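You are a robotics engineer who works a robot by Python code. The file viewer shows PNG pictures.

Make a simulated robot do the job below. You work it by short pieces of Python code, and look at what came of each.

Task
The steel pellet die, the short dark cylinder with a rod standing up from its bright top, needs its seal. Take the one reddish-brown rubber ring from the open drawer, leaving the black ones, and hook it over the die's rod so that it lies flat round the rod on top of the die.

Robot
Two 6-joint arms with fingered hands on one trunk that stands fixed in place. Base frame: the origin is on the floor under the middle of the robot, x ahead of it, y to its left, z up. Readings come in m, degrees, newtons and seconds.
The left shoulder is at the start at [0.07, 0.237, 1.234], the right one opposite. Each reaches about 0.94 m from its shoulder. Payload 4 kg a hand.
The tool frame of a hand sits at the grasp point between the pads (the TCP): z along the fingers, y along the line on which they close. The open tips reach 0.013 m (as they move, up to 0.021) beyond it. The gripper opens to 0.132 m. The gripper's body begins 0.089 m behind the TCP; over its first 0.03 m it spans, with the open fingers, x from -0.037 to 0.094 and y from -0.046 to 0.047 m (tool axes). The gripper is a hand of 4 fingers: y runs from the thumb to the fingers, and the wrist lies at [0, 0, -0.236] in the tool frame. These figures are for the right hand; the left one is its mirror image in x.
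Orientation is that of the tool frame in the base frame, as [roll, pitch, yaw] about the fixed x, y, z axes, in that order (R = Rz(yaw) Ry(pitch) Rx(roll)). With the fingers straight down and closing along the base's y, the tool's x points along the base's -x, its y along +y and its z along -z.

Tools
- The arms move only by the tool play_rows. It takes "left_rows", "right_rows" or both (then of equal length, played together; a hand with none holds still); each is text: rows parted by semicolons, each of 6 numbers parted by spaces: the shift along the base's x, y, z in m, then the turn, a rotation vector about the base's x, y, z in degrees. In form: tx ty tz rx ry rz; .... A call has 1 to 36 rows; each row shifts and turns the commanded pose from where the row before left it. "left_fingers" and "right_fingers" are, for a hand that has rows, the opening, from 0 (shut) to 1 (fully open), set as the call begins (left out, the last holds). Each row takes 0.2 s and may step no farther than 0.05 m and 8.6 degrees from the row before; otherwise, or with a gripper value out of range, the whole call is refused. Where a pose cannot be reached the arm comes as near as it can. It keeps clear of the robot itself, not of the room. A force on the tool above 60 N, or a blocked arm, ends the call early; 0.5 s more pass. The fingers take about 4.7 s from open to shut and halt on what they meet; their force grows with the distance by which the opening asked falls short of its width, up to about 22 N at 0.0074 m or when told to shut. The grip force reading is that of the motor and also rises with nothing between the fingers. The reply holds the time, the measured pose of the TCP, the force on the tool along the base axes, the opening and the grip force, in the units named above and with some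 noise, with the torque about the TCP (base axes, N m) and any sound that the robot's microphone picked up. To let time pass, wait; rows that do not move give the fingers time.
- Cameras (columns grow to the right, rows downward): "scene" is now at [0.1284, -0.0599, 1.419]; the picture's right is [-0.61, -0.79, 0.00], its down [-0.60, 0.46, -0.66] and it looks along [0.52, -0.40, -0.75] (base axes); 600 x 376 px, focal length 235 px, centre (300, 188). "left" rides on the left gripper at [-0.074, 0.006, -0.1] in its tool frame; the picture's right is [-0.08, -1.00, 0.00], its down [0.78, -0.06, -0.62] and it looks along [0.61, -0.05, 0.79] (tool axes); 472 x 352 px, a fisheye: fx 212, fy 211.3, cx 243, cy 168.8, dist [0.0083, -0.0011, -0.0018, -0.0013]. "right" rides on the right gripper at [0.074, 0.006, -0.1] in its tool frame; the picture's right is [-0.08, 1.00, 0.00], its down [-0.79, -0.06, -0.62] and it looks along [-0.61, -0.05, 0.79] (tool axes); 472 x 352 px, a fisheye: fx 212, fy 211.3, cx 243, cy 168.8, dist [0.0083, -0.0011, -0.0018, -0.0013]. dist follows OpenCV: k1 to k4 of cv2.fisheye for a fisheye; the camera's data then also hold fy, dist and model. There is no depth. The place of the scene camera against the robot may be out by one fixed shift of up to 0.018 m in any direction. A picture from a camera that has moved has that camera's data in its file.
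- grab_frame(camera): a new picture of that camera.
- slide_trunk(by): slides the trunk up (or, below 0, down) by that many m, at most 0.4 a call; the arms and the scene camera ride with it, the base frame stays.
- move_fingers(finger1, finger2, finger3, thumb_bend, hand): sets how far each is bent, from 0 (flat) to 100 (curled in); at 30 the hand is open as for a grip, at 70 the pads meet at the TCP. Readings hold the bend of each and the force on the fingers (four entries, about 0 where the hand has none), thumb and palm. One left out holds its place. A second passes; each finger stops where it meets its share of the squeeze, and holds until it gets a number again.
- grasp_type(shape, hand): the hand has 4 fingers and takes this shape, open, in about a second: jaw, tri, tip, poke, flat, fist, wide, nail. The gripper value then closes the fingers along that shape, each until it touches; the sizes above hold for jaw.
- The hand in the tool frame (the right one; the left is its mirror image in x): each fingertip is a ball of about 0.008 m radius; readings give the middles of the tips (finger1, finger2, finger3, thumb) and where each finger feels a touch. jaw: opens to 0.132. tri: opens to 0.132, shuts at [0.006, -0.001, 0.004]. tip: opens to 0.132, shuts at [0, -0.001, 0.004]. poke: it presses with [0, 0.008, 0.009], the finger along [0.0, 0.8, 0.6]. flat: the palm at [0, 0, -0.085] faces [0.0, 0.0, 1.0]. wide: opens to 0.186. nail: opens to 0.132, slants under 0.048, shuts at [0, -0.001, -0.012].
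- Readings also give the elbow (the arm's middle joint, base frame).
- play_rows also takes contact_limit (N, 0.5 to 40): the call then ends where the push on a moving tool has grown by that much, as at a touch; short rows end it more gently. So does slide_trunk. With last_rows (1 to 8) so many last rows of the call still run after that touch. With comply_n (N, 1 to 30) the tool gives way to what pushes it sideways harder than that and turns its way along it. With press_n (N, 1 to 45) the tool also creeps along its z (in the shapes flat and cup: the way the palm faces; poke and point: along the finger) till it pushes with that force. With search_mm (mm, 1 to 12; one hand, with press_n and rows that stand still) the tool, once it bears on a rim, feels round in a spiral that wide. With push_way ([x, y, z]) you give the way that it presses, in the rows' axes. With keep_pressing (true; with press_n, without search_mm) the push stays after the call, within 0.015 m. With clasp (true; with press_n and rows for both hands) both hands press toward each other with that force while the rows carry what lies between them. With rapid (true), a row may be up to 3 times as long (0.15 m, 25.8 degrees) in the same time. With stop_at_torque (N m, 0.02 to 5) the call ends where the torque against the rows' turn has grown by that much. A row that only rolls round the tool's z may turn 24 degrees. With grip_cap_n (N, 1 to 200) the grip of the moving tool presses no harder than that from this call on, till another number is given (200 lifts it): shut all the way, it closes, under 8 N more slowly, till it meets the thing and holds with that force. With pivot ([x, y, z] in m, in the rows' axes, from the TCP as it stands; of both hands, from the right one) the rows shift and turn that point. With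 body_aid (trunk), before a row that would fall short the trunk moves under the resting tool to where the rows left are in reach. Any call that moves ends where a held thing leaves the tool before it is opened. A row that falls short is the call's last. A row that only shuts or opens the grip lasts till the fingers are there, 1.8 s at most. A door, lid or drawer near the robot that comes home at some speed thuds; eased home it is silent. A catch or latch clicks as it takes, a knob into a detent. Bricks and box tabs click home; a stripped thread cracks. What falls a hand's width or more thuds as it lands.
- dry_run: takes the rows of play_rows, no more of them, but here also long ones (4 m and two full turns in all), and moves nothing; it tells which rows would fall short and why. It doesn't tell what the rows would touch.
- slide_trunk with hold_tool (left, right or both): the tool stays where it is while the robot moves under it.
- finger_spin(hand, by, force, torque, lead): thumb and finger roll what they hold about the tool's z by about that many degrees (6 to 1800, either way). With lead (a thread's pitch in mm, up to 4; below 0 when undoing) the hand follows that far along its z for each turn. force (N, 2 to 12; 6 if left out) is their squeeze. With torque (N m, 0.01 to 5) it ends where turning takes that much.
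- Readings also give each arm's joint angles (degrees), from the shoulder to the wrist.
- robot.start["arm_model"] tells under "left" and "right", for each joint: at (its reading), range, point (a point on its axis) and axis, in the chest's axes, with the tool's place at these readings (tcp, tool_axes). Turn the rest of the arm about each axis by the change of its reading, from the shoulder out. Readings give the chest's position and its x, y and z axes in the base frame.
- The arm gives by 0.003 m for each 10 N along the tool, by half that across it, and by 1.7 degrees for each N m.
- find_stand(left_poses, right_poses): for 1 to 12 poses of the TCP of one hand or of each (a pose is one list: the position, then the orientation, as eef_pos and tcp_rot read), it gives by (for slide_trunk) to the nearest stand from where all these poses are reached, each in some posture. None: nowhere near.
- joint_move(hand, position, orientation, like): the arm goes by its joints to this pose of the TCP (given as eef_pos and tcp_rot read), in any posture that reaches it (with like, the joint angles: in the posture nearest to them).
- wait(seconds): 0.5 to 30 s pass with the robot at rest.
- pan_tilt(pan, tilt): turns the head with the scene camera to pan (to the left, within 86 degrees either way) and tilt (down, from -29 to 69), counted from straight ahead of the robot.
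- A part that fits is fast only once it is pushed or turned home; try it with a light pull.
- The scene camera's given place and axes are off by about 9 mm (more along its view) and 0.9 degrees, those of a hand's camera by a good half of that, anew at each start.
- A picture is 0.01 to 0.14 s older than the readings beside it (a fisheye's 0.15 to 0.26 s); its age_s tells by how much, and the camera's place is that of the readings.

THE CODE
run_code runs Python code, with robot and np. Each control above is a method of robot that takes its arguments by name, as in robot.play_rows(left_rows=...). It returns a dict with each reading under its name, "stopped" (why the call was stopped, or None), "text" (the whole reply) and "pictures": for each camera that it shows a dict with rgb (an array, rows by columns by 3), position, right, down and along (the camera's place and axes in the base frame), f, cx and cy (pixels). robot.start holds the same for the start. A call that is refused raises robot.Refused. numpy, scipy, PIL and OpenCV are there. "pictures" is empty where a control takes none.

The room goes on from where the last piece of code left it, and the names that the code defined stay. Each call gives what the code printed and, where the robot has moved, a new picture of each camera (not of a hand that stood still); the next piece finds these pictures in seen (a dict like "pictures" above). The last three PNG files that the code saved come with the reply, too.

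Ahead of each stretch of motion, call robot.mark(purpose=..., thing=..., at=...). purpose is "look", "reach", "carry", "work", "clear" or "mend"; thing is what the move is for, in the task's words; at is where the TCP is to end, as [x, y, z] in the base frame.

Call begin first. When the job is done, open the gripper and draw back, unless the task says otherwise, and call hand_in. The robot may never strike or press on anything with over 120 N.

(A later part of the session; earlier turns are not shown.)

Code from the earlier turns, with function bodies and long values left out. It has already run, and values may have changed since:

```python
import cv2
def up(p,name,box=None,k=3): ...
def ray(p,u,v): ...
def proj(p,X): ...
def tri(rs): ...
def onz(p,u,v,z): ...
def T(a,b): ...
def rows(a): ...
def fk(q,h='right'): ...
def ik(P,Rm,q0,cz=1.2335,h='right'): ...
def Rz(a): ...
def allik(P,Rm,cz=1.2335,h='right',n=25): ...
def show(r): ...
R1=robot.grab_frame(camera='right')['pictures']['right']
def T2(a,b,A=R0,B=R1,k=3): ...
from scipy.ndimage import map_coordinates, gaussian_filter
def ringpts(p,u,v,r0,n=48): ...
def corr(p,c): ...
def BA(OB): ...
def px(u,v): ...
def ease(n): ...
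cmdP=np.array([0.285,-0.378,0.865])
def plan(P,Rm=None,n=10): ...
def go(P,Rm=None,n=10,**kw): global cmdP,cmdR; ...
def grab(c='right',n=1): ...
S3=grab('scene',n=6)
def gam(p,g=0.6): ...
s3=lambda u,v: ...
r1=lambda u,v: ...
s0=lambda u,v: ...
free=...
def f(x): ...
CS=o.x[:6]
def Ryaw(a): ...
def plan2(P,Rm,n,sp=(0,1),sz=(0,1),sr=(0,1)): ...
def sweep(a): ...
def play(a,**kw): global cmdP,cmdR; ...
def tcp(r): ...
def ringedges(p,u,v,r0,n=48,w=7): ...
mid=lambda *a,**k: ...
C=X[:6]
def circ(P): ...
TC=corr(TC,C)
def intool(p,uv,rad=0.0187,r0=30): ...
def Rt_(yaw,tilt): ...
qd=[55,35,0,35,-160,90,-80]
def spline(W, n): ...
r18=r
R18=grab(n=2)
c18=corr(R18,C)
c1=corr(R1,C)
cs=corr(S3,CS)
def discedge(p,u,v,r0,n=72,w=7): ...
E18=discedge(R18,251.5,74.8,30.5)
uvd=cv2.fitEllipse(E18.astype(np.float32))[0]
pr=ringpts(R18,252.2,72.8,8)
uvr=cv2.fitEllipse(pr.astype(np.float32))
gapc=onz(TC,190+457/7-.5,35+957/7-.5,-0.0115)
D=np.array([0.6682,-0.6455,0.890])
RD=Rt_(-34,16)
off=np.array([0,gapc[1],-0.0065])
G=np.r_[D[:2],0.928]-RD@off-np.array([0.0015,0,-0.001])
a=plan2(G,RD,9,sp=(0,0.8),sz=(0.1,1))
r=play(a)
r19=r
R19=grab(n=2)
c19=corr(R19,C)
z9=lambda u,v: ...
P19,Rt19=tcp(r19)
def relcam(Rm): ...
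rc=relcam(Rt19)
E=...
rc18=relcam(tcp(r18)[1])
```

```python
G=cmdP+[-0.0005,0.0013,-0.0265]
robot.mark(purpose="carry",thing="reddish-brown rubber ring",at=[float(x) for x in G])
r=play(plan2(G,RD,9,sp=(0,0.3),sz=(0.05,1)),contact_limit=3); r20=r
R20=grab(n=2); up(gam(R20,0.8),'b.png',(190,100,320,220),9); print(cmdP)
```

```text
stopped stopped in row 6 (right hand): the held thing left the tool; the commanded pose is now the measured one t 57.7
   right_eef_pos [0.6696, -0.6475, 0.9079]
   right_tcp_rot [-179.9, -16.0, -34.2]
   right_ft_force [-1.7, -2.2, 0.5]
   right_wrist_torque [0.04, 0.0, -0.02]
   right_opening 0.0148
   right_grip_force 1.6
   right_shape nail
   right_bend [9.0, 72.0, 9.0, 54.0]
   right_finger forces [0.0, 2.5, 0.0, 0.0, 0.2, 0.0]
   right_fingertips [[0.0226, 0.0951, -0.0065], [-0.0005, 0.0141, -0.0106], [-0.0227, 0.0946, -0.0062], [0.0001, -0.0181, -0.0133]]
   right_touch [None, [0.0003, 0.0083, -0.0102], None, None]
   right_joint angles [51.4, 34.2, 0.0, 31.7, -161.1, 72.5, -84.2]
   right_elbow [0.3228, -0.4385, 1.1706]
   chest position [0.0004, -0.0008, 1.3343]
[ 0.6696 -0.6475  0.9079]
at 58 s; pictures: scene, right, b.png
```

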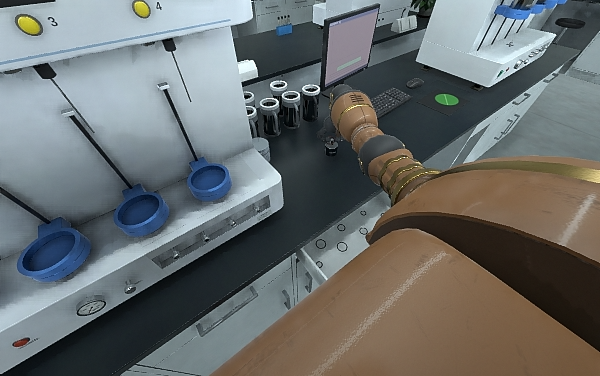

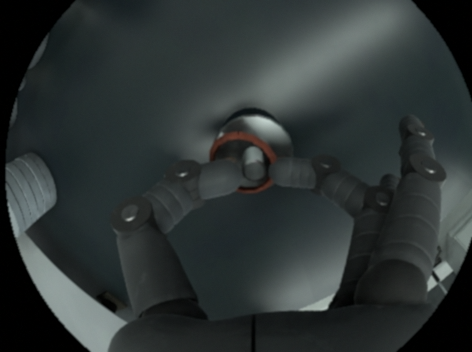

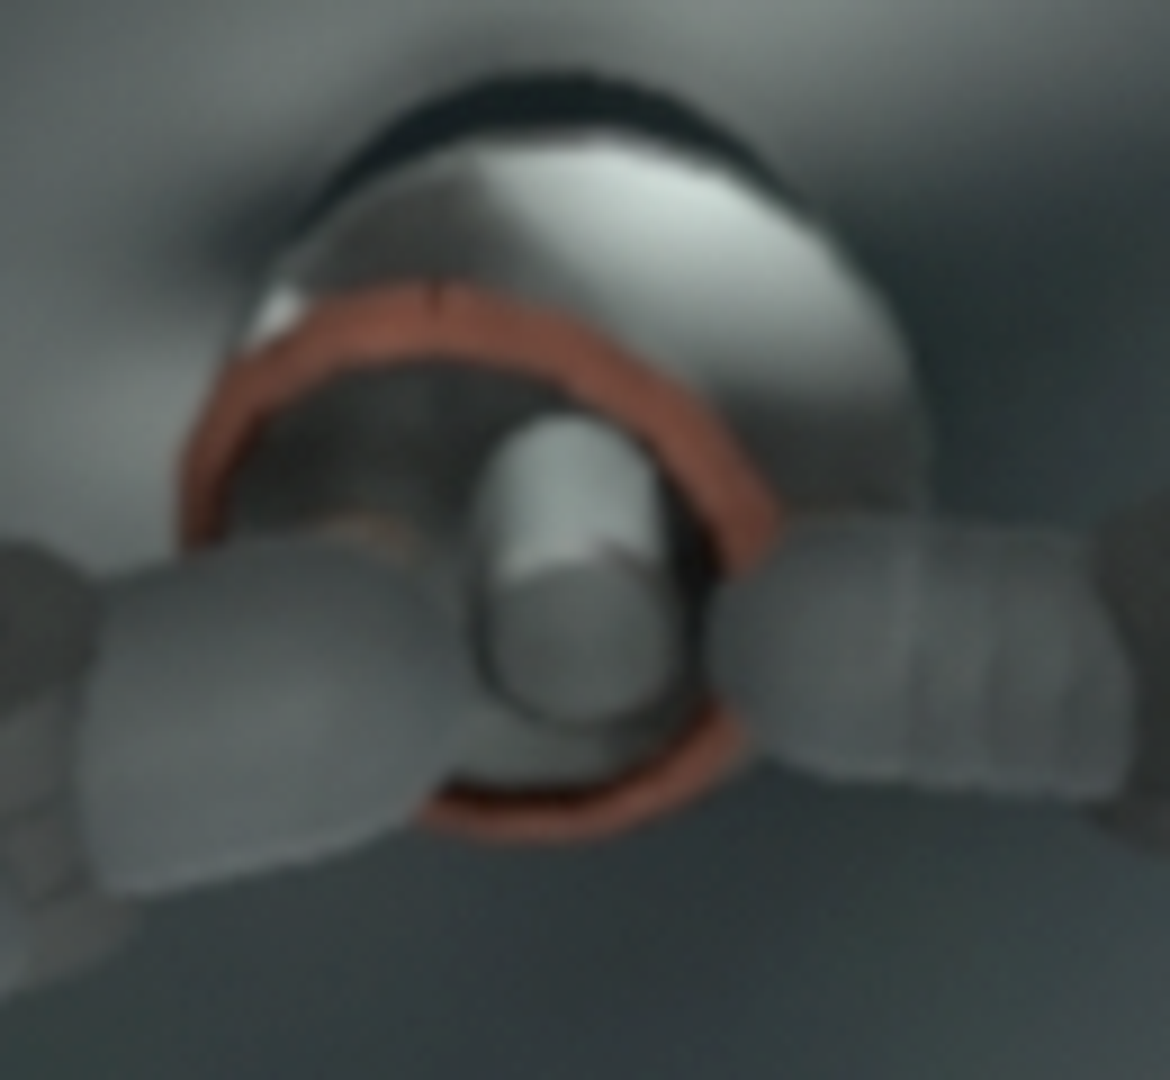

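```python
robot.mark(purpose="clear",thing="reddish-brown rubber ring",at=[float(x) for x in cmdP+[0,0,-0.003]])
r=play([[0,0,-0.001,0,0,0]]*3+[[0]*6]*3,right_fingers=0.047/0.132); r21=r
R21=grab(n=3); up(gam(R21,0.8),'b.png',(170,90,340,220),7); print(cmdP); print([l for l in r['text'].split('\n') if 'sound' in l or 'thud' in l])
```

```text
stopped None t 59.0
   right_eef_pos [0.6704, -0.6464, 0.9045]
   right_tcp_rot [-179.9, -16.0, -34.1]
   right_ft_force [0.5, -0.2, 0.0]
   right_mean force [-0.26, -0.07, 0.25]
   right_wrist_torque [-0.01, 0.01, -0.05]
   right_opening 0.0481
   right_grip_force 0.1
   right_shape nail
   right_bend [1.0, 59.0, 2.0, 42.0]
   right_finger forces [0.1, 0.1, 0.0, 0.1, 0.0, 0.0]
   right_fingertips [[0.0232, 0.1036, -0.012], [-0.0004, 0.031, -0.0106], [-0.0228, 0.1004, -0.0103], [0.0004, -0.0328, -0.0115]]
   right_joint angles [51.7, 34.1, 0.0, 31.0, -161.1, 72.0, -84.3]
   right_elbow [0.3235, -0.4375, 1.1727]
   chest position [0.0009, -0.0005, 1.3343]
[ 0.6696 -0.6475  0.9049]
[]
at 59 s; pictures: scene, right, b.png
```

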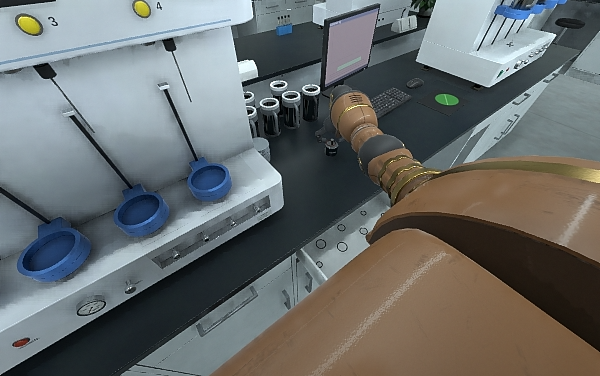

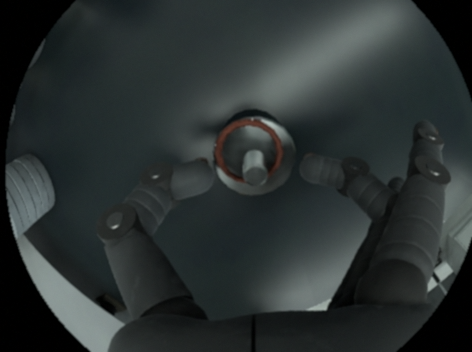

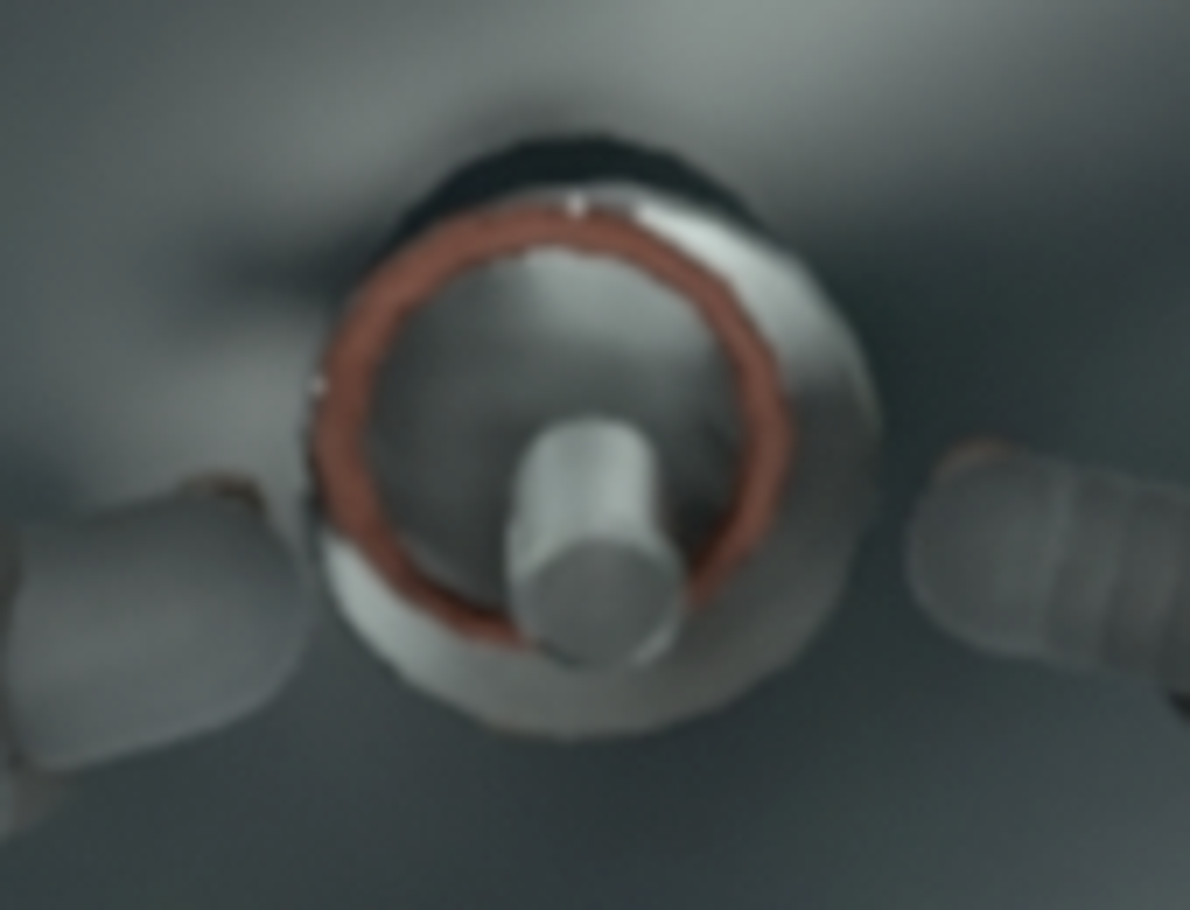

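```python
G=np.array([0.60,-0.595,1.0])
robot.mark(purpose="clear",thing="steel pellet die",at=[float(x) for x in G])
r=play(plan2(G,RD,13,sp=(0.25,1),sz=(0,0.9)),right_fingers=1,grip_cap_n=200); r22=r
R22=grab(n=3); S22=grab('scene',4); c22=corr(R22,C); uv=proj(c22,D); print(uv)
up(gam(R22,0.9),'b.png',(int(uv[0])-45,max(0,int(uv[1])-45),int(uv[0])+45,int(uv[1])+45),9); up(gam(S22),'a.png',(280,90,430,290),5)
print('ring',circ(np.array([onz(c22,*q,0.892) for q in ringpts(R22,uv[0]-4,uv[1]-4,14.5)])))
```

```text
stopped None t 61.9
   right_eef_pos [0.6009, -0.5943, 0.9993]
   right_tcp_rot [180.0, -16.0, -34.2]
   right_ft_force [-0.4, -0.1, -0.3]
   right_wrist_torque [0.0, 0.01, 0.0]
   right_opening 0.1313
   right_grip_force 0.1
   right_shape nail
   right_bend [1.0, 30.0, 2.0, 31.0]
   right_finger forces [0.1, 0.0, 0.1, 0.0, 0.0, 0.0]
   right_fingertips [[0.0232, 0.1036, -0.012], [0.0001, 0.0745, 0.0043], [-0.0225, 0.1011, -0.0108], [0.0007, -0.0761, 0.0029]]
   right_joint angles [30.0, 44.1, 0.0, 78.1, -146.5, 96.4, -66.4]
   right_elbow [0.2226, -0.4878, 1.1266]
   chest position [0.0007, -0.0005, 1.3343]
[250.9546  43.8915]
ring (array([ 0.6759, -0.6442,  0.0211]), np.float64(0.0013172969961779731))
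at 62 s; pictures: scene, right, b.png, a.png
```

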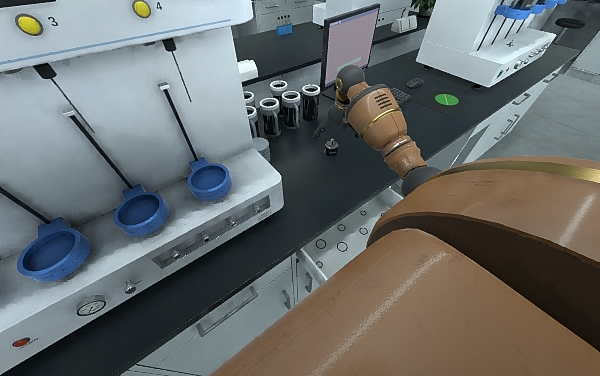

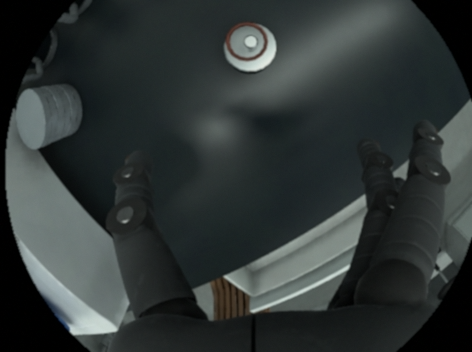

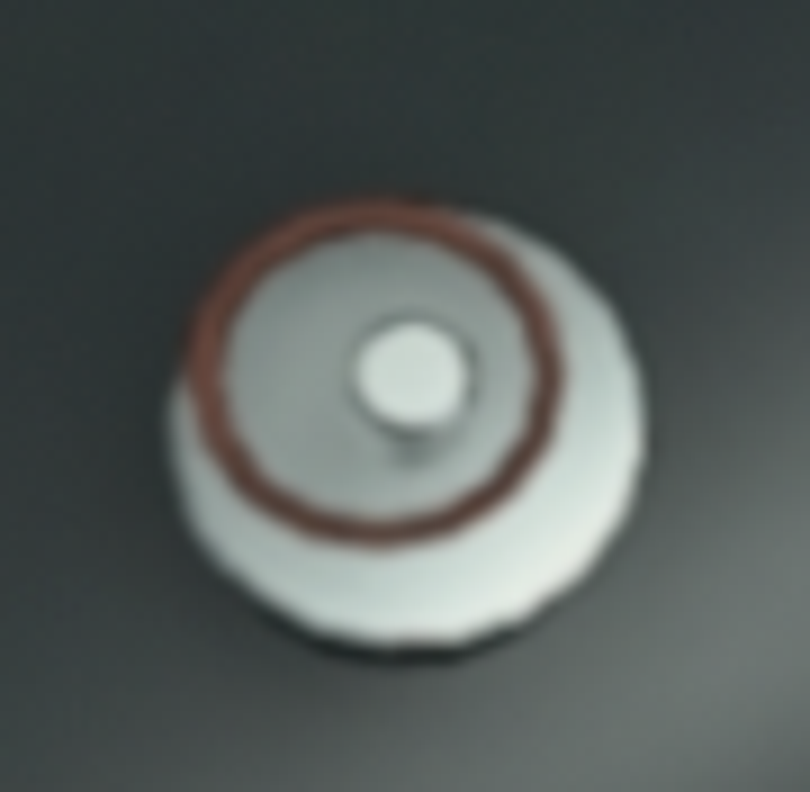

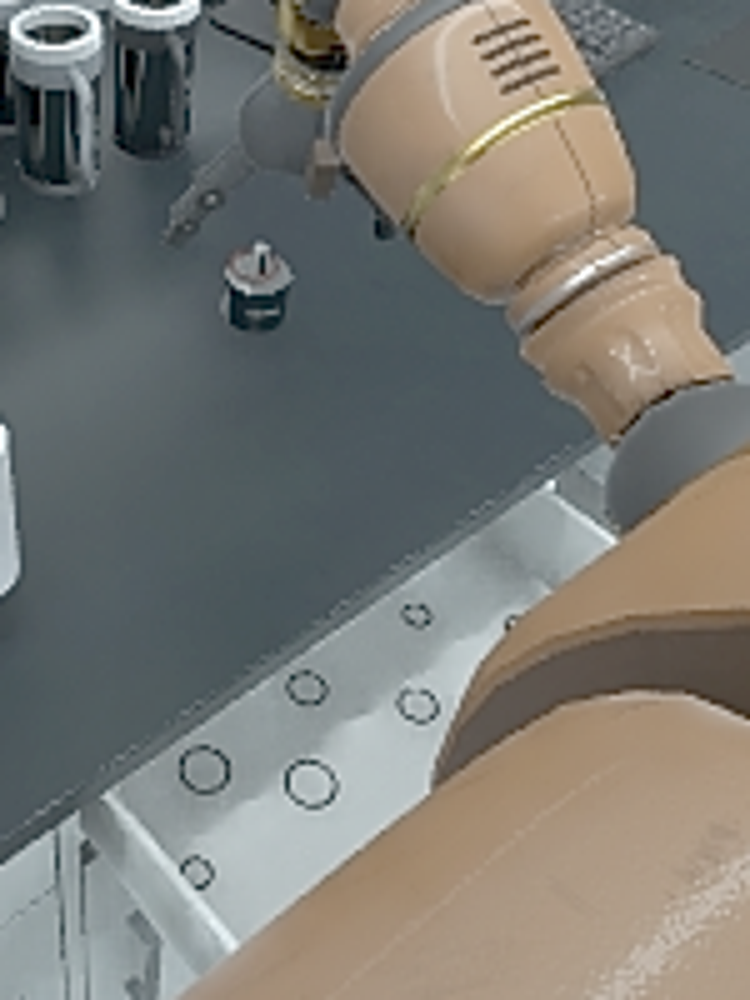

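Request:
hand_in()

```text
Handed in.
```

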